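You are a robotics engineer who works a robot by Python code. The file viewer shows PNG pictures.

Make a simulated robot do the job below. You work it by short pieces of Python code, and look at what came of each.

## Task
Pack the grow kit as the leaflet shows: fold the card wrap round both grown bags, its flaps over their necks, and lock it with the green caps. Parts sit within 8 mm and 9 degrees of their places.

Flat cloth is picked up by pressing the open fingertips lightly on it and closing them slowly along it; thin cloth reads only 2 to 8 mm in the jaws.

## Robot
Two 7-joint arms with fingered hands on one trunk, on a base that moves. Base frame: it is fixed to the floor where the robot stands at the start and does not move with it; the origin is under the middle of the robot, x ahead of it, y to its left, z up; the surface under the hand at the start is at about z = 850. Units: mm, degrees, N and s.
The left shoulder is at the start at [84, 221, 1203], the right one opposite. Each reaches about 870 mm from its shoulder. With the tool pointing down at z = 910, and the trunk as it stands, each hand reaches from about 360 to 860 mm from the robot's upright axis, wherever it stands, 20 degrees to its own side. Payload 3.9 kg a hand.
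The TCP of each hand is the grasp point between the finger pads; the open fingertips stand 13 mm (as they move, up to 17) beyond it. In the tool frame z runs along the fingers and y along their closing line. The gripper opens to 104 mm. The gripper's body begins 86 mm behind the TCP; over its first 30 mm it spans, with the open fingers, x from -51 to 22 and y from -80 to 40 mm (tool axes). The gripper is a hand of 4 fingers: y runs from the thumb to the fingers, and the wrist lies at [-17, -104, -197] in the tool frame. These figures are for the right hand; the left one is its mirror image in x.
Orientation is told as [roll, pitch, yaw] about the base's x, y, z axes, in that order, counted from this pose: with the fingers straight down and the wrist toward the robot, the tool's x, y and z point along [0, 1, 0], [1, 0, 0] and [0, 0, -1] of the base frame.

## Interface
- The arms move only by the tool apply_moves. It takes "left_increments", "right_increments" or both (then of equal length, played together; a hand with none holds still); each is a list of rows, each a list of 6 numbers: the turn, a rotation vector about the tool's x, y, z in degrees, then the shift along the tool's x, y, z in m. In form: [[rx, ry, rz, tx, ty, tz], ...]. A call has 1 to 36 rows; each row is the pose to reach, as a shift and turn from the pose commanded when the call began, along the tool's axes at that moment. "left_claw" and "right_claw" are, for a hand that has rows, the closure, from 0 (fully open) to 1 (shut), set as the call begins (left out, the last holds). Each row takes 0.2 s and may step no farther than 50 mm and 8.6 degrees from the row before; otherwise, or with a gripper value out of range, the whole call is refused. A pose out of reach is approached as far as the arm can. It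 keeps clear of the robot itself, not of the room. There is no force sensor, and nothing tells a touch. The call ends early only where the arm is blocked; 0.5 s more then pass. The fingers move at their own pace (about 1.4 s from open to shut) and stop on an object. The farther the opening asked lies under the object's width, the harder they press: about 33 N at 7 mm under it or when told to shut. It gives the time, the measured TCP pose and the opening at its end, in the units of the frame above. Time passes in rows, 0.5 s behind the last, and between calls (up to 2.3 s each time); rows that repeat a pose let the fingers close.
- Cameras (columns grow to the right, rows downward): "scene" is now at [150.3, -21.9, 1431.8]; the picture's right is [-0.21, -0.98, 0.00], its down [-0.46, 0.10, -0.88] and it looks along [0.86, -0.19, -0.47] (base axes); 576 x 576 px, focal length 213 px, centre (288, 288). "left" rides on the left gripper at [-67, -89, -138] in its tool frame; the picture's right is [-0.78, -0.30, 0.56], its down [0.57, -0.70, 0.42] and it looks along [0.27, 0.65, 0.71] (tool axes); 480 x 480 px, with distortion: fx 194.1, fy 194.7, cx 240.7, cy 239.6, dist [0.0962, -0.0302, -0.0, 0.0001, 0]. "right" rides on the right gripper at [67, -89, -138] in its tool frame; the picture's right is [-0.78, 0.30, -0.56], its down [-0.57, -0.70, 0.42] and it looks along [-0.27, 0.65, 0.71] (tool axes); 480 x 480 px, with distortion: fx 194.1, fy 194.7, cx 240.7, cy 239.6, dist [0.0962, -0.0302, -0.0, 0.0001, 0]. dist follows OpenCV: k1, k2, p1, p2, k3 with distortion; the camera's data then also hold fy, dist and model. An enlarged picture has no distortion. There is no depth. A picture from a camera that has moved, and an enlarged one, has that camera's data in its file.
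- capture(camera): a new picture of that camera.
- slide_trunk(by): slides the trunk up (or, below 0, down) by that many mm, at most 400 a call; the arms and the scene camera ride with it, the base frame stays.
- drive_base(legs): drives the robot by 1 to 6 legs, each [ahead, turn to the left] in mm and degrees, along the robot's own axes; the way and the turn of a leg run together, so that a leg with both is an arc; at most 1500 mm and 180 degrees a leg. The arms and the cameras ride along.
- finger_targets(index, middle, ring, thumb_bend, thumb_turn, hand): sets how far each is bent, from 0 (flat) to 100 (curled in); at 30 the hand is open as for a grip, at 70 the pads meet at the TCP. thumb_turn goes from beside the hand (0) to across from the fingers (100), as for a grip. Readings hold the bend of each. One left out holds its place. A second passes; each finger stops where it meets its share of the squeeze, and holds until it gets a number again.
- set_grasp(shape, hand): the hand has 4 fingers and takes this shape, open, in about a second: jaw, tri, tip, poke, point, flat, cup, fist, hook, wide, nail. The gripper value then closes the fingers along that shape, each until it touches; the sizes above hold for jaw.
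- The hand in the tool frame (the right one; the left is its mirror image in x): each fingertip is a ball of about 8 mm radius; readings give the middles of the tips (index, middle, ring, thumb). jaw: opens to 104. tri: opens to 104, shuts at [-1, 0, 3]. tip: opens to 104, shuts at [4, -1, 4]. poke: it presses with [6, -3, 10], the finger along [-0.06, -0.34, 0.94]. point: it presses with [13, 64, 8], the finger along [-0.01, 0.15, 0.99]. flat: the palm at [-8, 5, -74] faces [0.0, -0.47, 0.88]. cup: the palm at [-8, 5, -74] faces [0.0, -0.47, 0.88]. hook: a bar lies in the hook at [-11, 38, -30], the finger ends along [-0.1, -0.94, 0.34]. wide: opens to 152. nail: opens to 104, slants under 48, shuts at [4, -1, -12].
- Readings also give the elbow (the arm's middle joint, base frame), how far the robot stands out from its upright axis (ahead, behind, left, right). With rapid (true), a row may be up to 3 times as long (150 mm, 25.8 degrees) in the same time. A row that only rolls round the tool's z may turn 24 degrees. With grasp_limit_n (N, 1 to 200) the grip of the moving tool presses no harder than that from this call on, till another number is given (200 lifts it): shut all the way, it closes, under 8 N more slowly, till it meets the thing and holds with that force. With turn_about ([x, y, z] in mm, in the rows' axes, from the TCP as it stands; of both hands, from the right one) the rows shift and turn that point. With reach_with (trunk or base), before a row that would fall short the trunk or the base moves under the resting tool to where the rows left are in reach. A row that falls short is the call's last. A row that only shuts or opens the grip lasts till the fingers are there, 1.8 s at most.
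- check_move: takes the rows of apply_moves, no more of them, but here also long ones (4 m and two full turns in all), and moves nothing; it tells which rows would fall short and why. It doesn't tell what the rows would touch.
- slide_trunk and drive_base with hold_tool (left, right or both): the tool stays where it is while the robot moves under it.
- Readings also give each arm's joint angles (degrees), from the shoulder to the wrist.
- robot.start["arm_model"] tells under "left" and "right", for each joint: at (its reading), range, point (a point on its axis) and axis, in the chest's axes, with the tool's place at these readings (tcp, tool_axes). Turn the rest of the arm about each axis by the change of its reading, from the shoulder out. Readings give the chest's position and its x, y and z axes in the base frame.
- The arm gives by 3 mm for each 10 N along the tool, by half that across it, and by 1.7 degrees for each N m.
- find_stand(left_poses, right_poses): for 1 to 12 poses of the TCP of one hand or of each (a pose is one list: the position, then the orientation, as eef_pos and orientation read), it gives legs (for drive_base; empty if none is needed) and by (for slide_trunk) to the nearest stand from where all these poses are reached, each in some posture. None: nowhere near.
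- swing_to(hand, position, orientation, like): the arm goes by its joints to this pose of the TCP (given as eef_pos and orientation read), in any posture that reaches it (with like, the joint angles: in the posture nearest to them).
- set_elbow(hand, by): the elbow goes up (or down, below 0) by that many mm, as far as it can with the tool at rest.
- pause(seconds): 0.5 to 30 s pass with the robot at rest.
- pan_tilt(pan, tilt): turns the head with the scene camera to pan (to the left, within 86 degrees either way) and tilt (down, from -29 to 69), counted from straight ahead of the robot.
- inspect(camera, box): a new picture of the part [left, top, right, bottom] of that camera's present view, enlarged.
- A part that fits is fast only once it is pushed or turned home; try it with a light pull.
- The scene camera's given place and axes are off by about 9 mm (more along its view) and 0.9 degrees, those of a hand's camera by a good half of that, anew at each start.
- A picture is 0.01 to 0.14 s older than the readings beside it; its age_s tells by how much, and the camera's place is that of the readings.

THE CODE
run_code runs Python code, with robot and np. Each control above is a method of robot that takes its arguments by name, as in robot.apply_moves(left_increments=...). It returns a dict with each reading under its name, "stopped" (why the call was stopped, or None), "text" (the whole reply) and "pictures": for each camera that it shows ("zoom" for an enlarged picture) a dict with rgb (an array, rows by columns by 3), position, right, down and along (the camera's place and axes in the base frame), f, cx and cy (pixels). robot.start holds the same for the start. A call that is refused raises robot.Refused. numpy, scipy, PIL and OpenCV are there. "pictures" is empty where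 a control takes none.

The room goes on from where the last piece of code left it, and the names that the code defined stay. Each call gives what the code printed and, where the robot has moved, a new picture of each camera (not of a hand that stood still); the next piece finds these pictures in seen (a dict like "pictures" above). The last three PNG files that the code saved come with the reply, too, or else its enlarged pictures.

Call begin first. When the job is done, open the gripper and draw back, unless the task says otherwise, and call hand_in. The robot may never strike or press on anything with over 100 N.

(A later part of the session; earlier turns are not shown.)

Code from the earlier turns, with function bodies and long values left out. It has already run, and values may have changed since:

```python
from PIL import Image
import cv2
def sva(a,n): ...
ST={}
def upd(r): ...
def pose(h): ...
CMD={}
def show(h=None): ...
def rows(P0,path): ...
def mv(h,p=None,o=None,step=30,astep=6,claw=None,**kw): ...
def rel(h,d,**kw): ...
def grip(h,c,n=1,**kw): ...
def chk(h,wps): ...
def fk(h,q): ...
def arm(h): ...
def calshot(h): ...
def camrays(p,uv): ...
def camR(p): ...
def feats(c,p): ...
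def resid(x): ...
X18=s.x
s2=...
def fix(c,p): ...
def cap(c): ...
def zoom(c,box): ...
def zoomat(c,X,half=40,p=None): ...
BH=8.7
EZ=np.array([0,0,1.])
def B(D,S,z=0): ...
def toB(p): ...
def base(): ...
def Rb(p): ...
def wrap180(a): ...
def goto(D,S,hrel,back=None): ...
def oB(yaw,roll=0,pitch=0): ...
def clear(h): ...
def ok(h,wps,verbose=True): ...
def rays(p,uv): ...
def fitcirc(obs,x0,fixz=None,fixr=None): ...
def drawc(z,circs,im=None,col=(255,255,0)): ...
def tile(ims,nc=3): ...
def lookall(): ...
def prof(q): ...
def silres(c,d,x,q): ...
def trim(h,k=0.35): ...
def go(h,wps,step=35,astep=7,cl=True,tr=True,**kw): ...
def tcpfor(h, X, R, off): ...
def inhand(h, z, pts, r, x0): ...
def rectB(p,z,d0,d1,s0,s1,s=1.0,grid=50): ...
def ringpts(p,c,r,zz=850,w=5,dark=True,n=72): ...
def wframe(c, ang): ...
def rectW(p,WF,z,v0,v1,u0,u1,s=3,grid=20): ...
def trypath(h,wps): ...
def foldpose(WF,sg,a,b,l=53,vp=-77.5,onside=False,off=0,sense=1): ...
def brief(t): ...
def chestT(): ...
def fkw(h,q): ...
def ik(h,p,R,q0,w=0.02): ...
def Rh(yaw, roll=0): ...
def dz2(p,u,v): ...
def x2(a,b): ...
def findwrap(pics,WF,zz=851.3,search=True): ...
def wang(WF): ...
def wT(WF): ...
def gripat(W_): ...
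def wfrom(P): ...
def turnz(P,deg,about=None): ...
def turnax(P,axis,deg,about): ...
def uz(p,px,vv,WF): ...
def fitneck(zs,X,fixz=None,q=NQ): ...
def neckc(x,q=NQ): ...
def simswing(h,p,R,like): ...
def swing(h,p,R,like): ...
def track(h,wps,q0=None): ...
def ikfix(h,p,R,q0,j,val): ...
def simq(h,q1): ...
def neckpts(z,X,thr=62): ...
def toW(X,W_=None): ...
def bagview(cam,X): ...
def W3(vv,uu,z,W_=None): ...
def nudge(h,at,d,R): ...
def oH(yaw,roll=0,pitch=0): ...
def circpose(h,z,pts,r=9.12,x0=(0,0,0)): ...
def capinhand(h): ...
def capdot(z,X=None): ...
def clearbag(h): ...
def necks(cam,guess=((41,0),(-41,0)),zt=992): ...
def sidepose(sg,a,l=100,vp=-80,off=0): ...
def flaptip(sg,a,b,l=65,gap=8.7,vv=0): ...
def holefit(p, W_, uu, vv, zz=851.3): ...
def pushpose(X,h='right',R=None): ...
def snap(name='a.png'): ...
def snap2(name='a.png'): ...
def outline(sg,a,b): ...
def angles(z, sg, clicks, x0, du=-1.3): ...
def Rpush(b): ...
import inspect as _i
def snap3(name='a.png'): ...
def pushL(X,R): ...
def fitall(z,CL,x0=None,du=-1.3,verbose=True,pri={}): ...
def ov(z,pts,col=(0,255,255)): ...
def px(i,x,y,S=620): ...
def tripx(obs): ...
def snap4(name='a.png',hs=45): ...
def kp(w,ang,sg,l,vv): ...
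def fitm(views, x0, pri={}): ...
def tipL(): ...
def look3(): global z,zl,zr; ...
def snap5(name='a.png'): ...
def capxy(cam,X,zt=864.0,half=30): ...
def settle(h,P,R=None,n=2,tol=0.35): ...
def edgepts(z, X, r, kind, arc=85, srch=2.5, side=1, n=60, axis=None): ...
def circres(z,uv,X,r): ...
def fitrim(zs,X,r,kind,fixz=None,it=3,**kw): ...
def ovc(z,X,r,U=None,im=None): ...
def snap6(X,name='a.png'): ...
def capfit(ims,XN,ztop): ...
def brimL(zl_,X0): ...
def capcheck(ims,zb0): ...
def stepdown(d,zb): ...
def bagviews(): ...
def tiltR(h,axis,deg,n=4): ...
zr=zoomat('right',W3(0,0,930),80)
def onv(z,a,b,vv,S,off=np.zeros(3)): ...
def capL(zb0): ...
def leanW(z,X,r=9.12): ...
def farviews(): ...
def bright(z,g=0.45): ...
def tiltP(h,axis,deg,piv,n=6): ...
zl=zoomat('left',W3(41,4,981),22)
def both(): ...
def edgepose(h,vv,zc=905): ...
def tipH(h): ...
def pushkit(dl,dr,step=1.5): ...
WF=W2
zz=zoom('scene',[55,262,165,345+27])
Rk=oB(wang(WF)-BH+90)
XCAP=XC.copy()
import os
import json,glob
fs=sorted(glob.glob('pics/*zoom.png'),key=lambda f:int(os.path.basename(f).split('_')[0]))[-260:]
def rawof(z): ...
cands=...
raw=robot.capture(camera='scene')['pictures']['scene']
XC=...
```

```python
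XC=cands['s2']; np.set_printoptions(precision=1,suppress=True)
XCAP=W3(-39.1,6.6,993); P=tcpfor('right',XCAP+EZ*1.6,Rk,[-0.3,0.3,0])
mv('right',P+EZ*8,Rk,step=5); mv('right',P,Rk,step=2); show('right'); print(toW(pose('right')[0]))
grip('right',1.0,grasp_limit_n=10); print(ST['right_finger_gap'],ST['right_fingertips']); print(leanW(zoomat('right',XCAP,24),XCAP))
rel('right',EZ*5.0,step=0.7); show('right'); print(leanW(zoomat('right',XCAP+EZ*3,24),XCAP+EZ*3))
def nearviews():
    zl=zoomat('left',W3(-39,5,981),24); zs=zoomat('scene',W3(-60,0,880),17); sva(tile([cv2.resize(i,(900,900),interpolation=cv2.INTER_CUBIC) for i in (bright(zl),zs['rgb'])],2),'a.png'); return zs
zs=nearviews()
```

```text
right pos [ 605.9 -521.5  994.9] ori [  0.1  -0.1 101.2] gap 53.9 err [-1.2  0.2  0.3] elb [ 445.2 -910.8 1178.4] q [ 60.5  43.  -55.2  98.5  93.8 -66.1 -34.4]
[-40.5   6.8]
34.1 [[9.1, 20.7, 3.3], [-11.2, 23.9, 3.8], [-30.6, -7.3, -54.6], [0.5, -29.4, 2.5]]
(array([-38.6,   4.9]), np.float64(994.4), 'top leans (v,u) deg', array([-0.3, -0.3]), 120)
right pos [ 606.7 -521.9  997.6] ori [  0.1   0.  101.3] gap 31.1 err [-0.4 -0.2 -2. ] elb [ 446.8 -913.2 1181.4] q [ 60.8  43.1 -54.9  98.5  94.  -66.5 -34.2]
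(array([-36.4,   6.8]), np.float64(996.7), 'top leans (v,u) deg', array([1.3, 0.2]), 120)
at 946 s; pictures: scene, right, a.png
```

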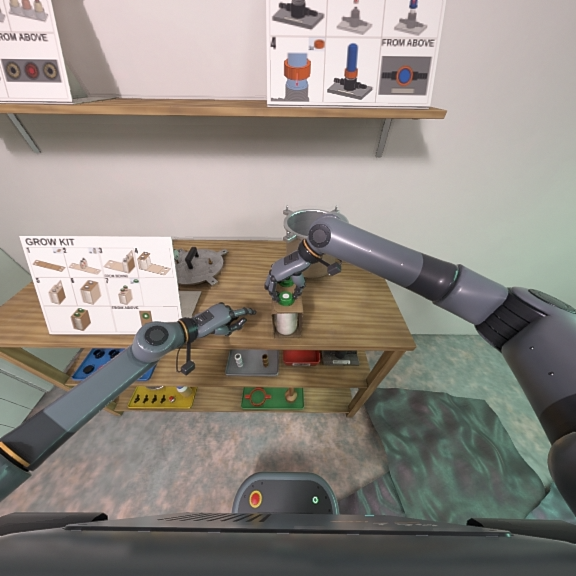

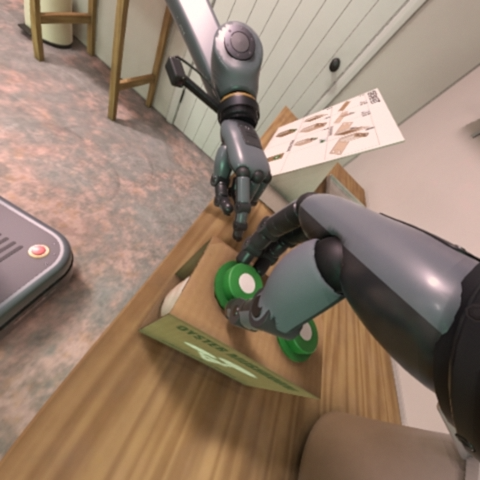

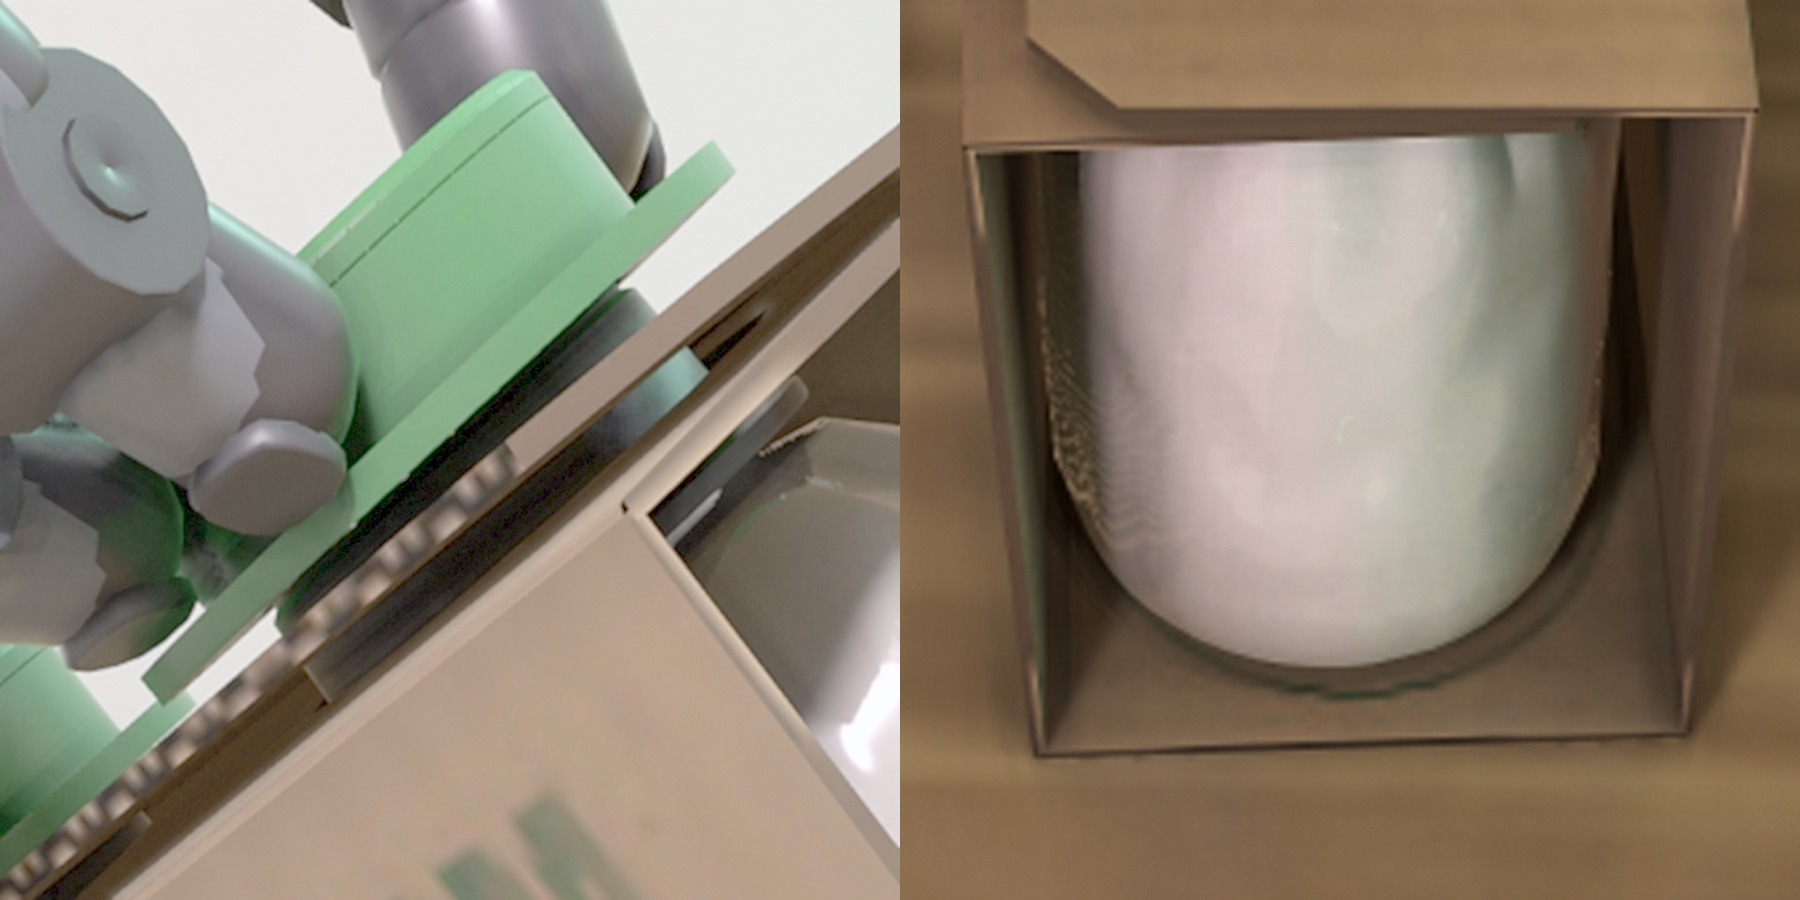

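```python
tiltP('right',WF[2],-1.2,CMD['right'][0]-EZ*21); show('right'); print(leanW(zoomat('right',XCAP+EZ*3,24),XCAP+EZ*3)); print(leanW(zoomat('scene',XCAP+EZ*3,8),XCAP+EZ*3)); zs=nearviews()
```

```text
right pos [ 606.5 -519.6  998.8] ori [  0.2   1.  101.3] gap 30.3 err [-0.5  1.7 -0.8] elb [ 445.8 -909.  1179.3] q [ 61.4  42.7 -55.4  98.2  93.5 -67.1 -33.6]
(array([-37.9,   5.8]), np.float64(995.4), 'top leans (v,u) deg', array([1.4, 1. ]), 120)
(array([-33.6,   4.1]), np.float64(991.6), 'top leans (v,u) deg', array([1.5, 1.2]), 120)
at 947 s; pictures: scene, a.png
```

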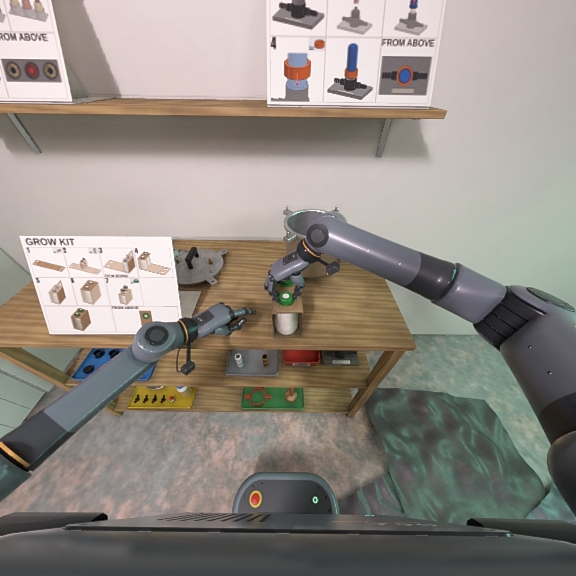

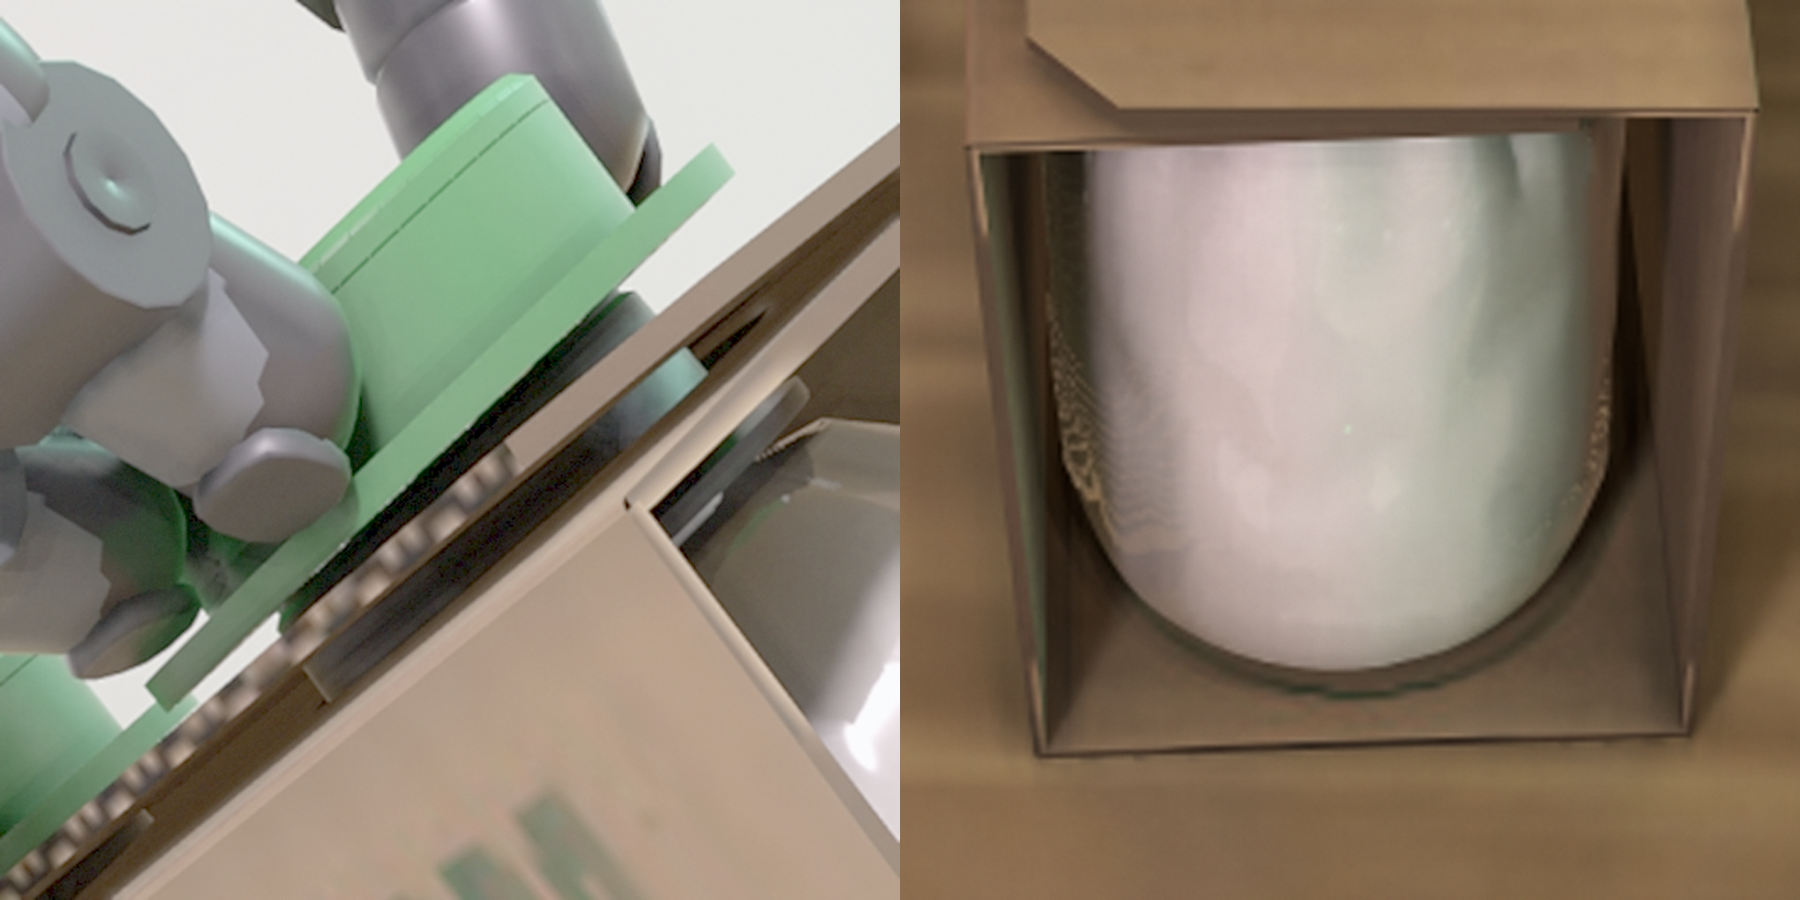

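```python
tiltP('right',WF[2],-0.3,CMD['right'][0]-EZ*21,n=2); rel('right',-WF[2]*1.0,step=0.5); rel('right',-EZ*4.6,step=0.6); show('right')
grip('right',0.6); grip('right',0.47); rel('right',EZ*12,step=3); mv('right',CMD['right'][0]+EZ*30,Rk,step=10)
for nm,X in (('far',W3(41,0,992)),('near',W3(-40,3,992))):
    try: print(nm,'right',leanW(zoomat('right',X,22),X))
    except Exception: print(nm,'hidden')
go('right',[(W3(-60,-170,1060),oB(70))],step=22)
z=zoomat('scene',W3(-24,0,945),42); sva(cv2.resize(z['rgb'],(1152,1152),interpolation=cv2.INTER_CUBIC),'a.png')
zl=zoomat('left',W3(-20,20,950),90); sva(cv2.resize(zl['rgb'],(960,960),interpolation=cv2.INTER_CUBIC),'b.png')
zr=zoomat('right',W3(0,0,930),75); sva(cv2.resize(zr['rgb'],(960,960),interpolation=cv2.INTER_CUBIC),'c.png')
```

```text
right pos [ 605.6 -519.7  997.4] ori [  0.2   1.3 101.3] gap 30.8 err [-0.4  1.7  2.4] elb [ 445.1 -909.1 1178.8] q [ 61.4  42.5 -55.7  98.3  93.1 -67.1 -33.3]
far right (array([31.3, -6. ]), np.float64(1007.0), 'top leans (v,u) deg', array([1.9, 1.3]), 55)
near right (array([-42.3,   3.1]), np.float64(994.6), 'top leans (v,u) deg', array([-0.2, -0.4]), 120)
right TCP(B) [  54.8 -784.2 1059.6] elbow [ -256.7 -1086.4  1231.2] clear leaflet/shelf {'upper': (731, 568), 'fore': (581, 290), 'hand': (462, 292), 'cam': (578, 407)}
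at 957 s; pictures: scene, right, a.png, b.png, c.png
```

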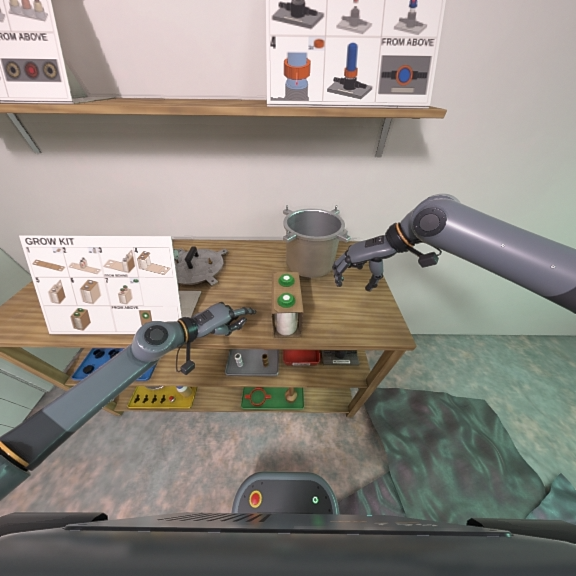

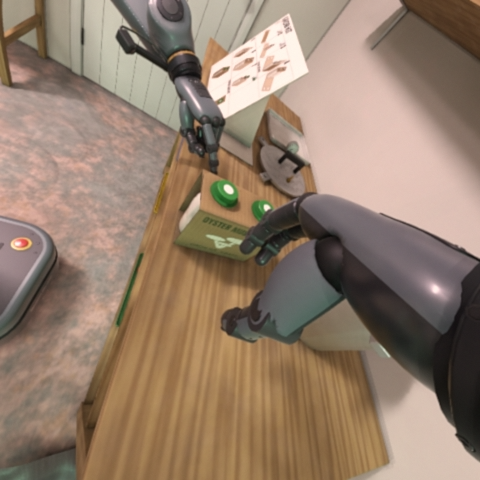

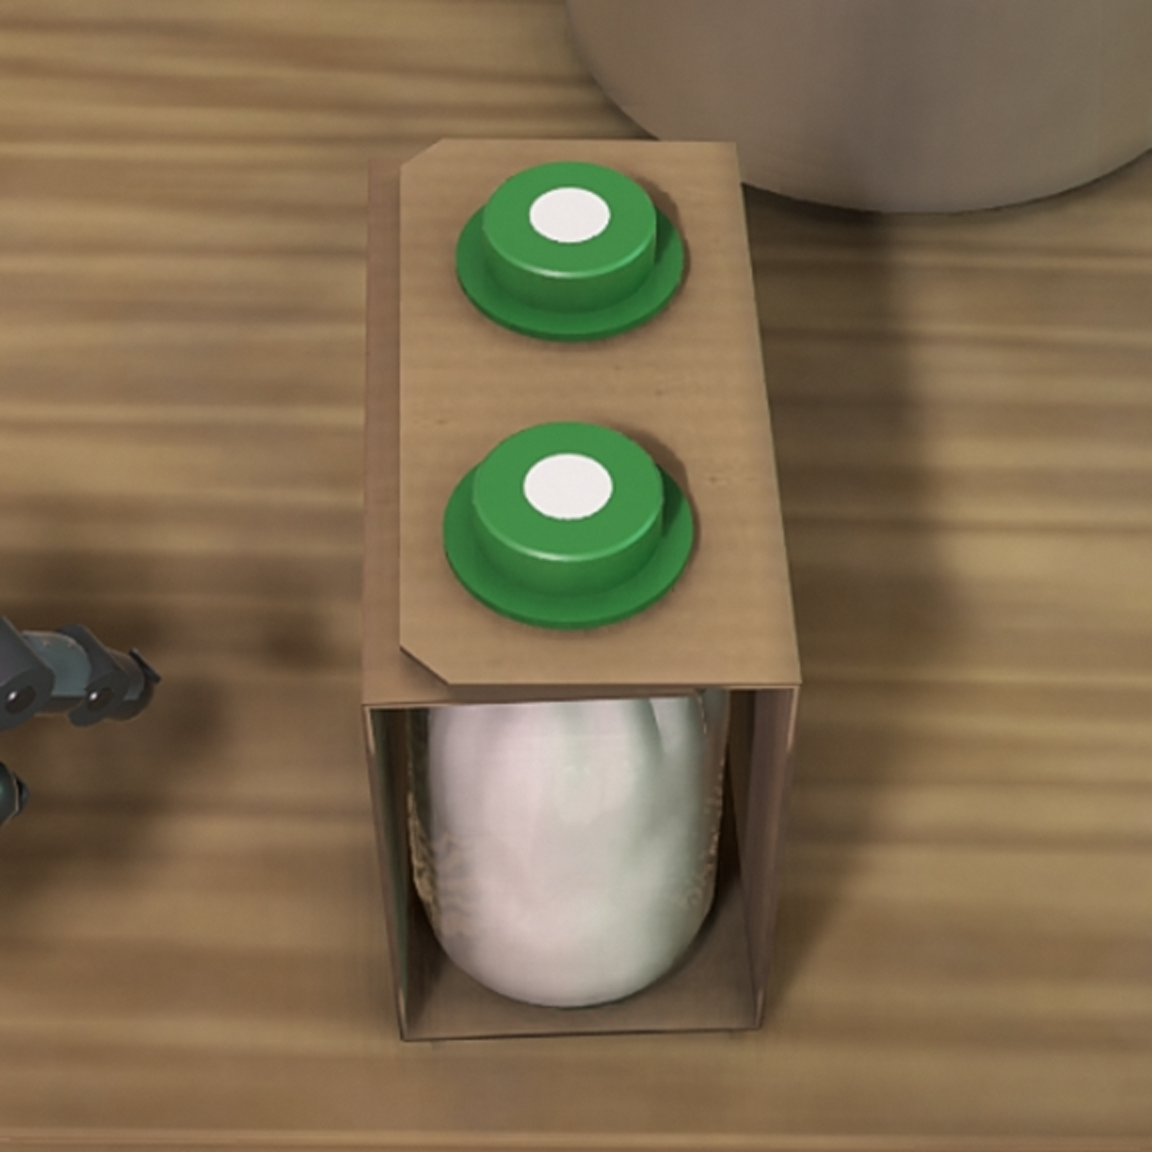

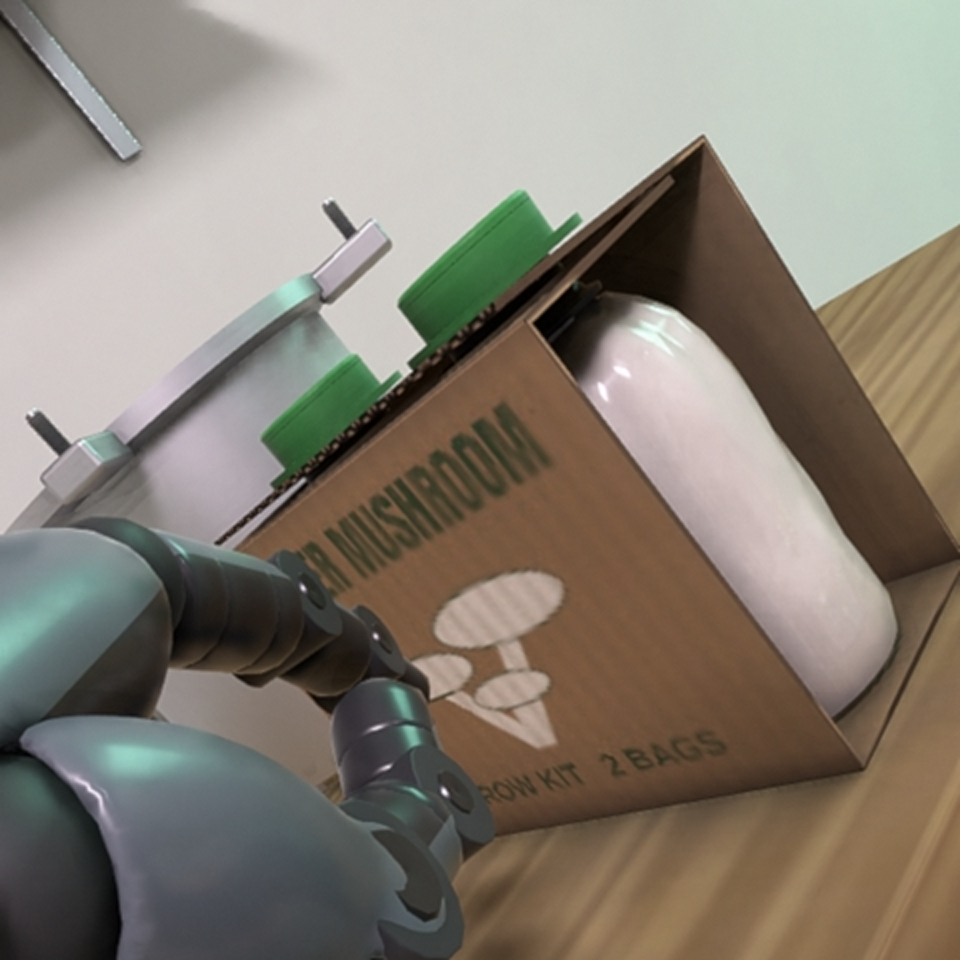

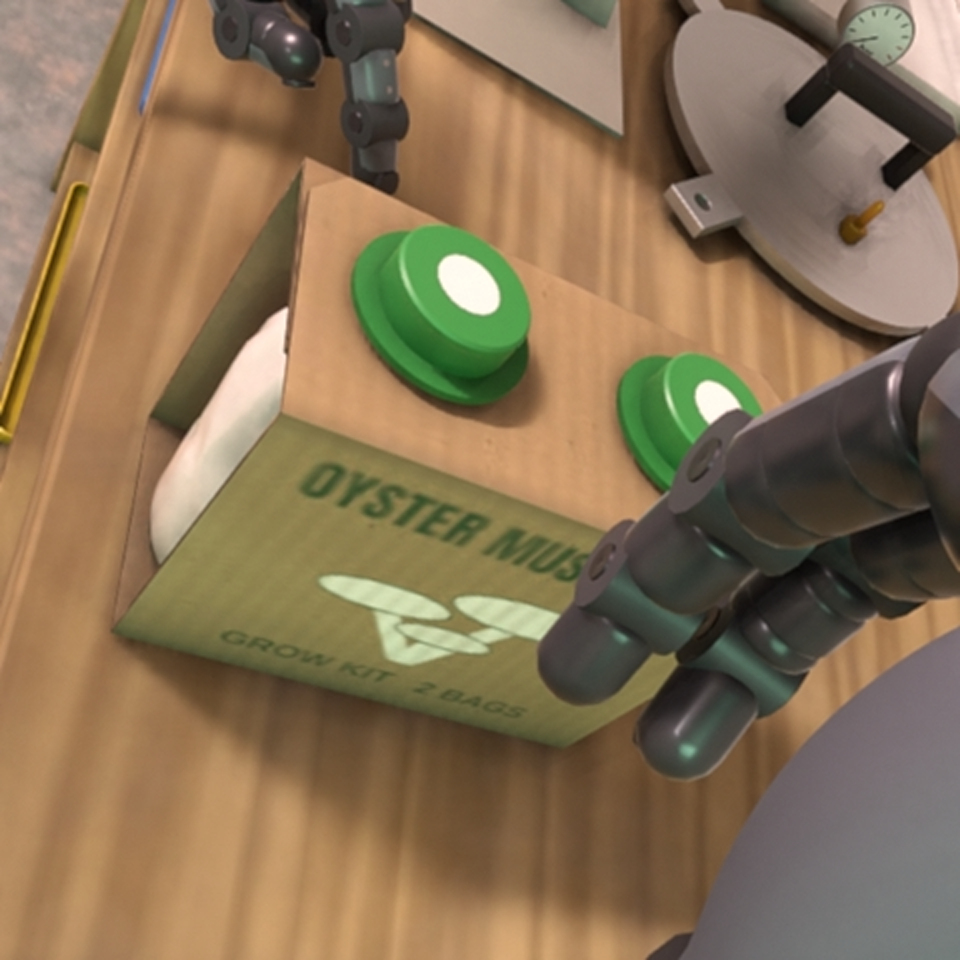

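```python
go('left',[(W3(-170,190,1000),oB(-50,0,-25))],step=22); go('right',[(W3(-150,-230,1060),oB(60,0,-10))],step=22)
r=upd(robot.set_grasp(shape='jaw',hand='left')); r=upd(robot.set_grasp(shape='jaw',hand='right'))
r=upd(robot.pause(seconds=8))
V=[(z,1152,[(1,0,-83,364,707),(1,0,83,369,162),(1,'b',-83,402,1039),(-1,'b',-83,759,1027),(-1,0,-83,800,684),(-1,0,83,736,143),(-1,80,-73,401,646),(-1,70,-83,450,684),(-1,80,73,401,166),(-1,70,83,442,139)])]
x,W2=fitm(V,[0,0,0,88,91,90,88],pri={4:(91,1)}); WF=W2; off=x[7:10]; print('kit on bench',toB(WF[0]),wang(WF)-BH)
for nm,X in (('far',W3(41,0,992)),('near',W3(-41,1,992))):
    q=zoomat('scene',X,8); c,e=fitcirc([(q,capdot(q,X))],[*X,9.05],fixz=992.5+off[2]); print(nm,toW(c[:3]-off),c[3].round(2),leanW(q,X)[1:4])
q=zoomat('scene',W3(-24,0,945),42); sva(cv2.resize(q['rgb'],(1000,1000),interpolation=cv2.INTER_CUBIC),'a.png')
p=cap('scene'); sva(cv2.resize(p['rgb'],(1152,1152),interpolation=cv2.INTER_CUBIC),'b.png'); show()
```

```text
left TCP(B) [ -74.8 -429.1 1000. ] elbow [-474.1 -118.7 1164.2] clear leaflet/shelf {'upper': (534, 722), 'fore': (270, 529), 'hand': (196, 484), 'cam': (318, 614)}
right TCP(B) [ -29.8 -848.  1059.6] elbow [ -386.7 -1105.6  1356. ] clear leaflet/shelf {'upper': (736, 682), 'fore': (693, 408), 'hand': (561, 396), 'cam': (673, 510)}
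dv,du,dth [-0.2  0.7  0. ] aL,bL,aR,bR [88.5 91.  89.3 87.7] offs [-0.   0.  -0.4] maxres 0.61
kit on bench [ 107.5 -611.3    0. ] 2.646342677419561
far [41.4 -2.3] 9.09 (np.float64(989.2), 'top leans (v,u) deg', array([-0.3,  0.2]))
near [-42.    1.5] 9.08 (np.float64(989.3), 'top leans (v,u) deg', array([-0.3,  0.2]))
left pos [ 440.2 -365.6  999.1] ori [  0.  -24.9 -41.4] gap 94.7 err [-1.2  1.6 -0.9] elb [  -4.1 -121.7 1161.1] q [-29.2  70.3   2.8 127.1 -70.1  28.7 123.7]
right pos [ 546.2 -774.2 1060. ] ori [  0.1 -10.1  69. ] gap 93.4 err [0.5 0.6 0.1] elb [  231.6 -1082.1  1352.1] q [ 21.9 111.7 -25.5 132.5 135.8 -33.  -43.2]
at 972 s; pictures: scene, right, left, a.png, b.png
```

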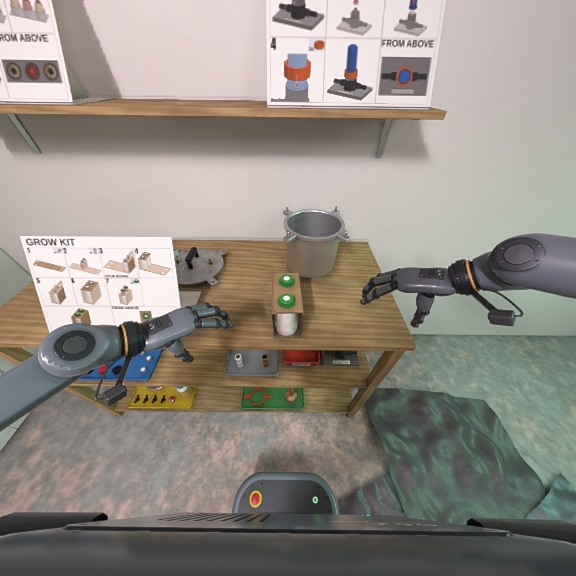

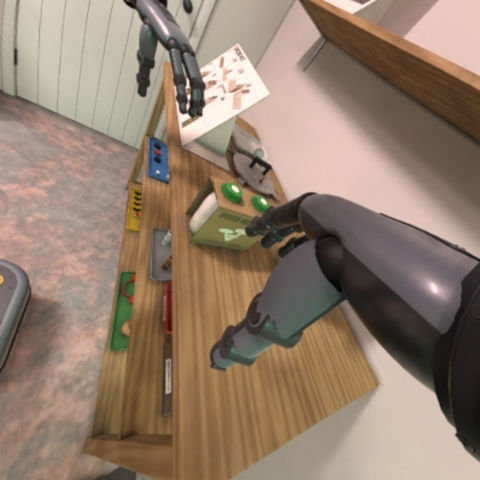

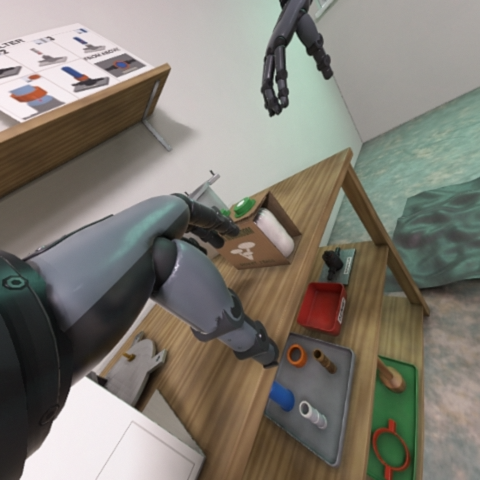

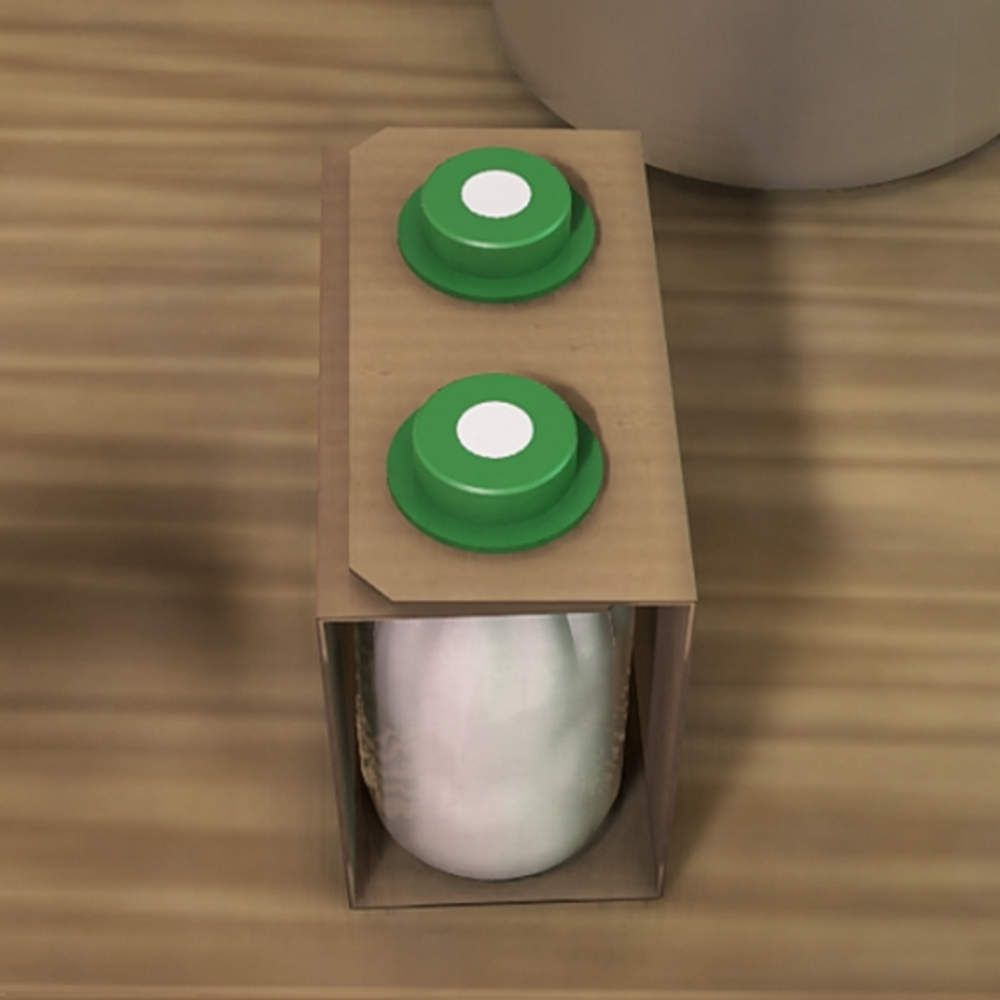

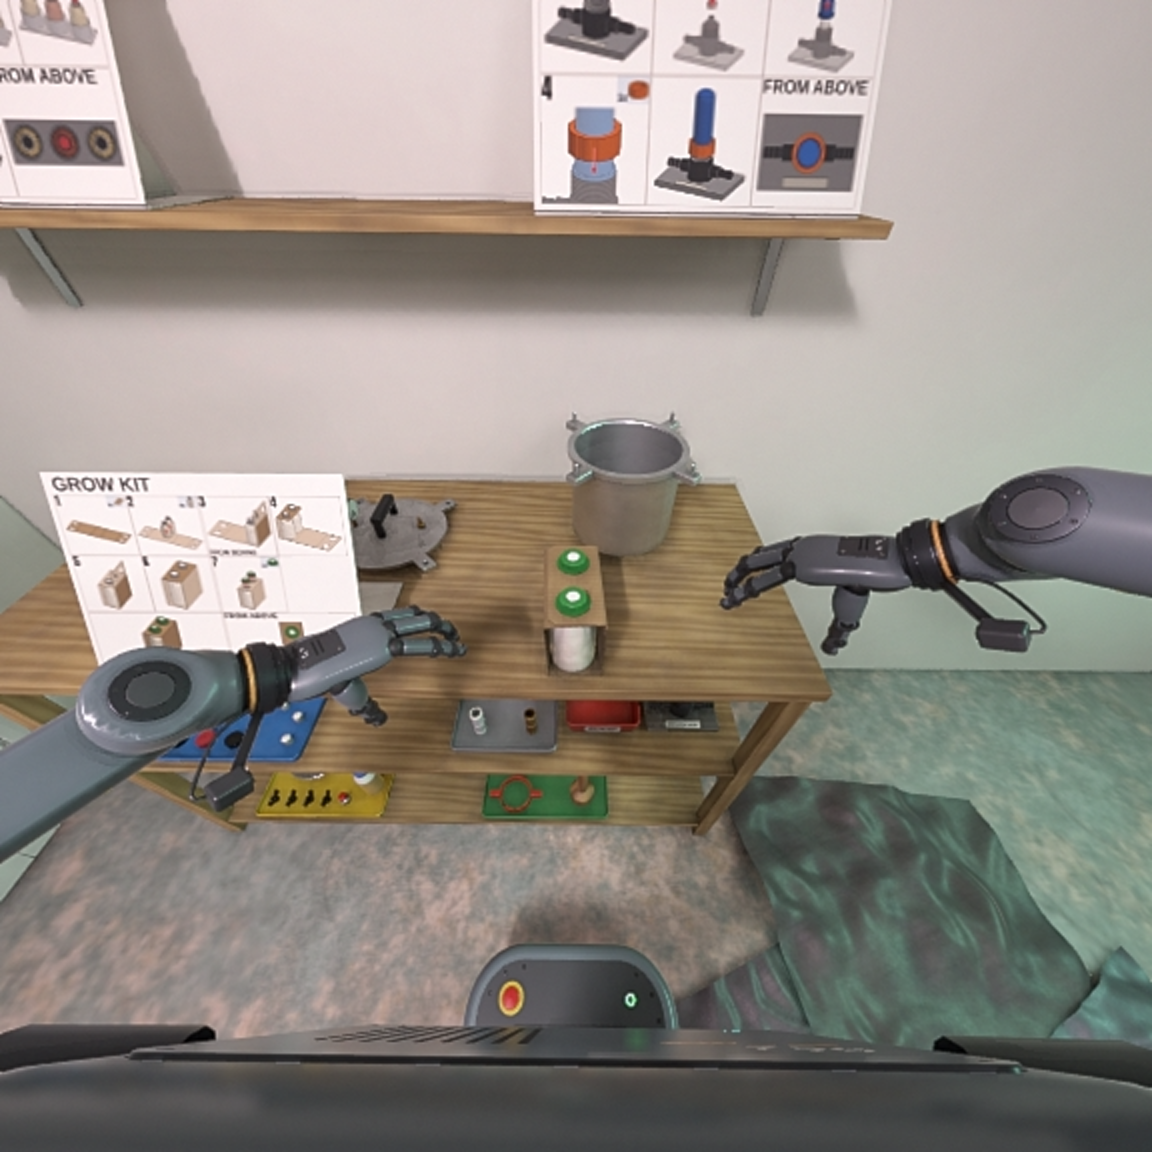

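Request:
hand_in()

```text
Handed in.
```

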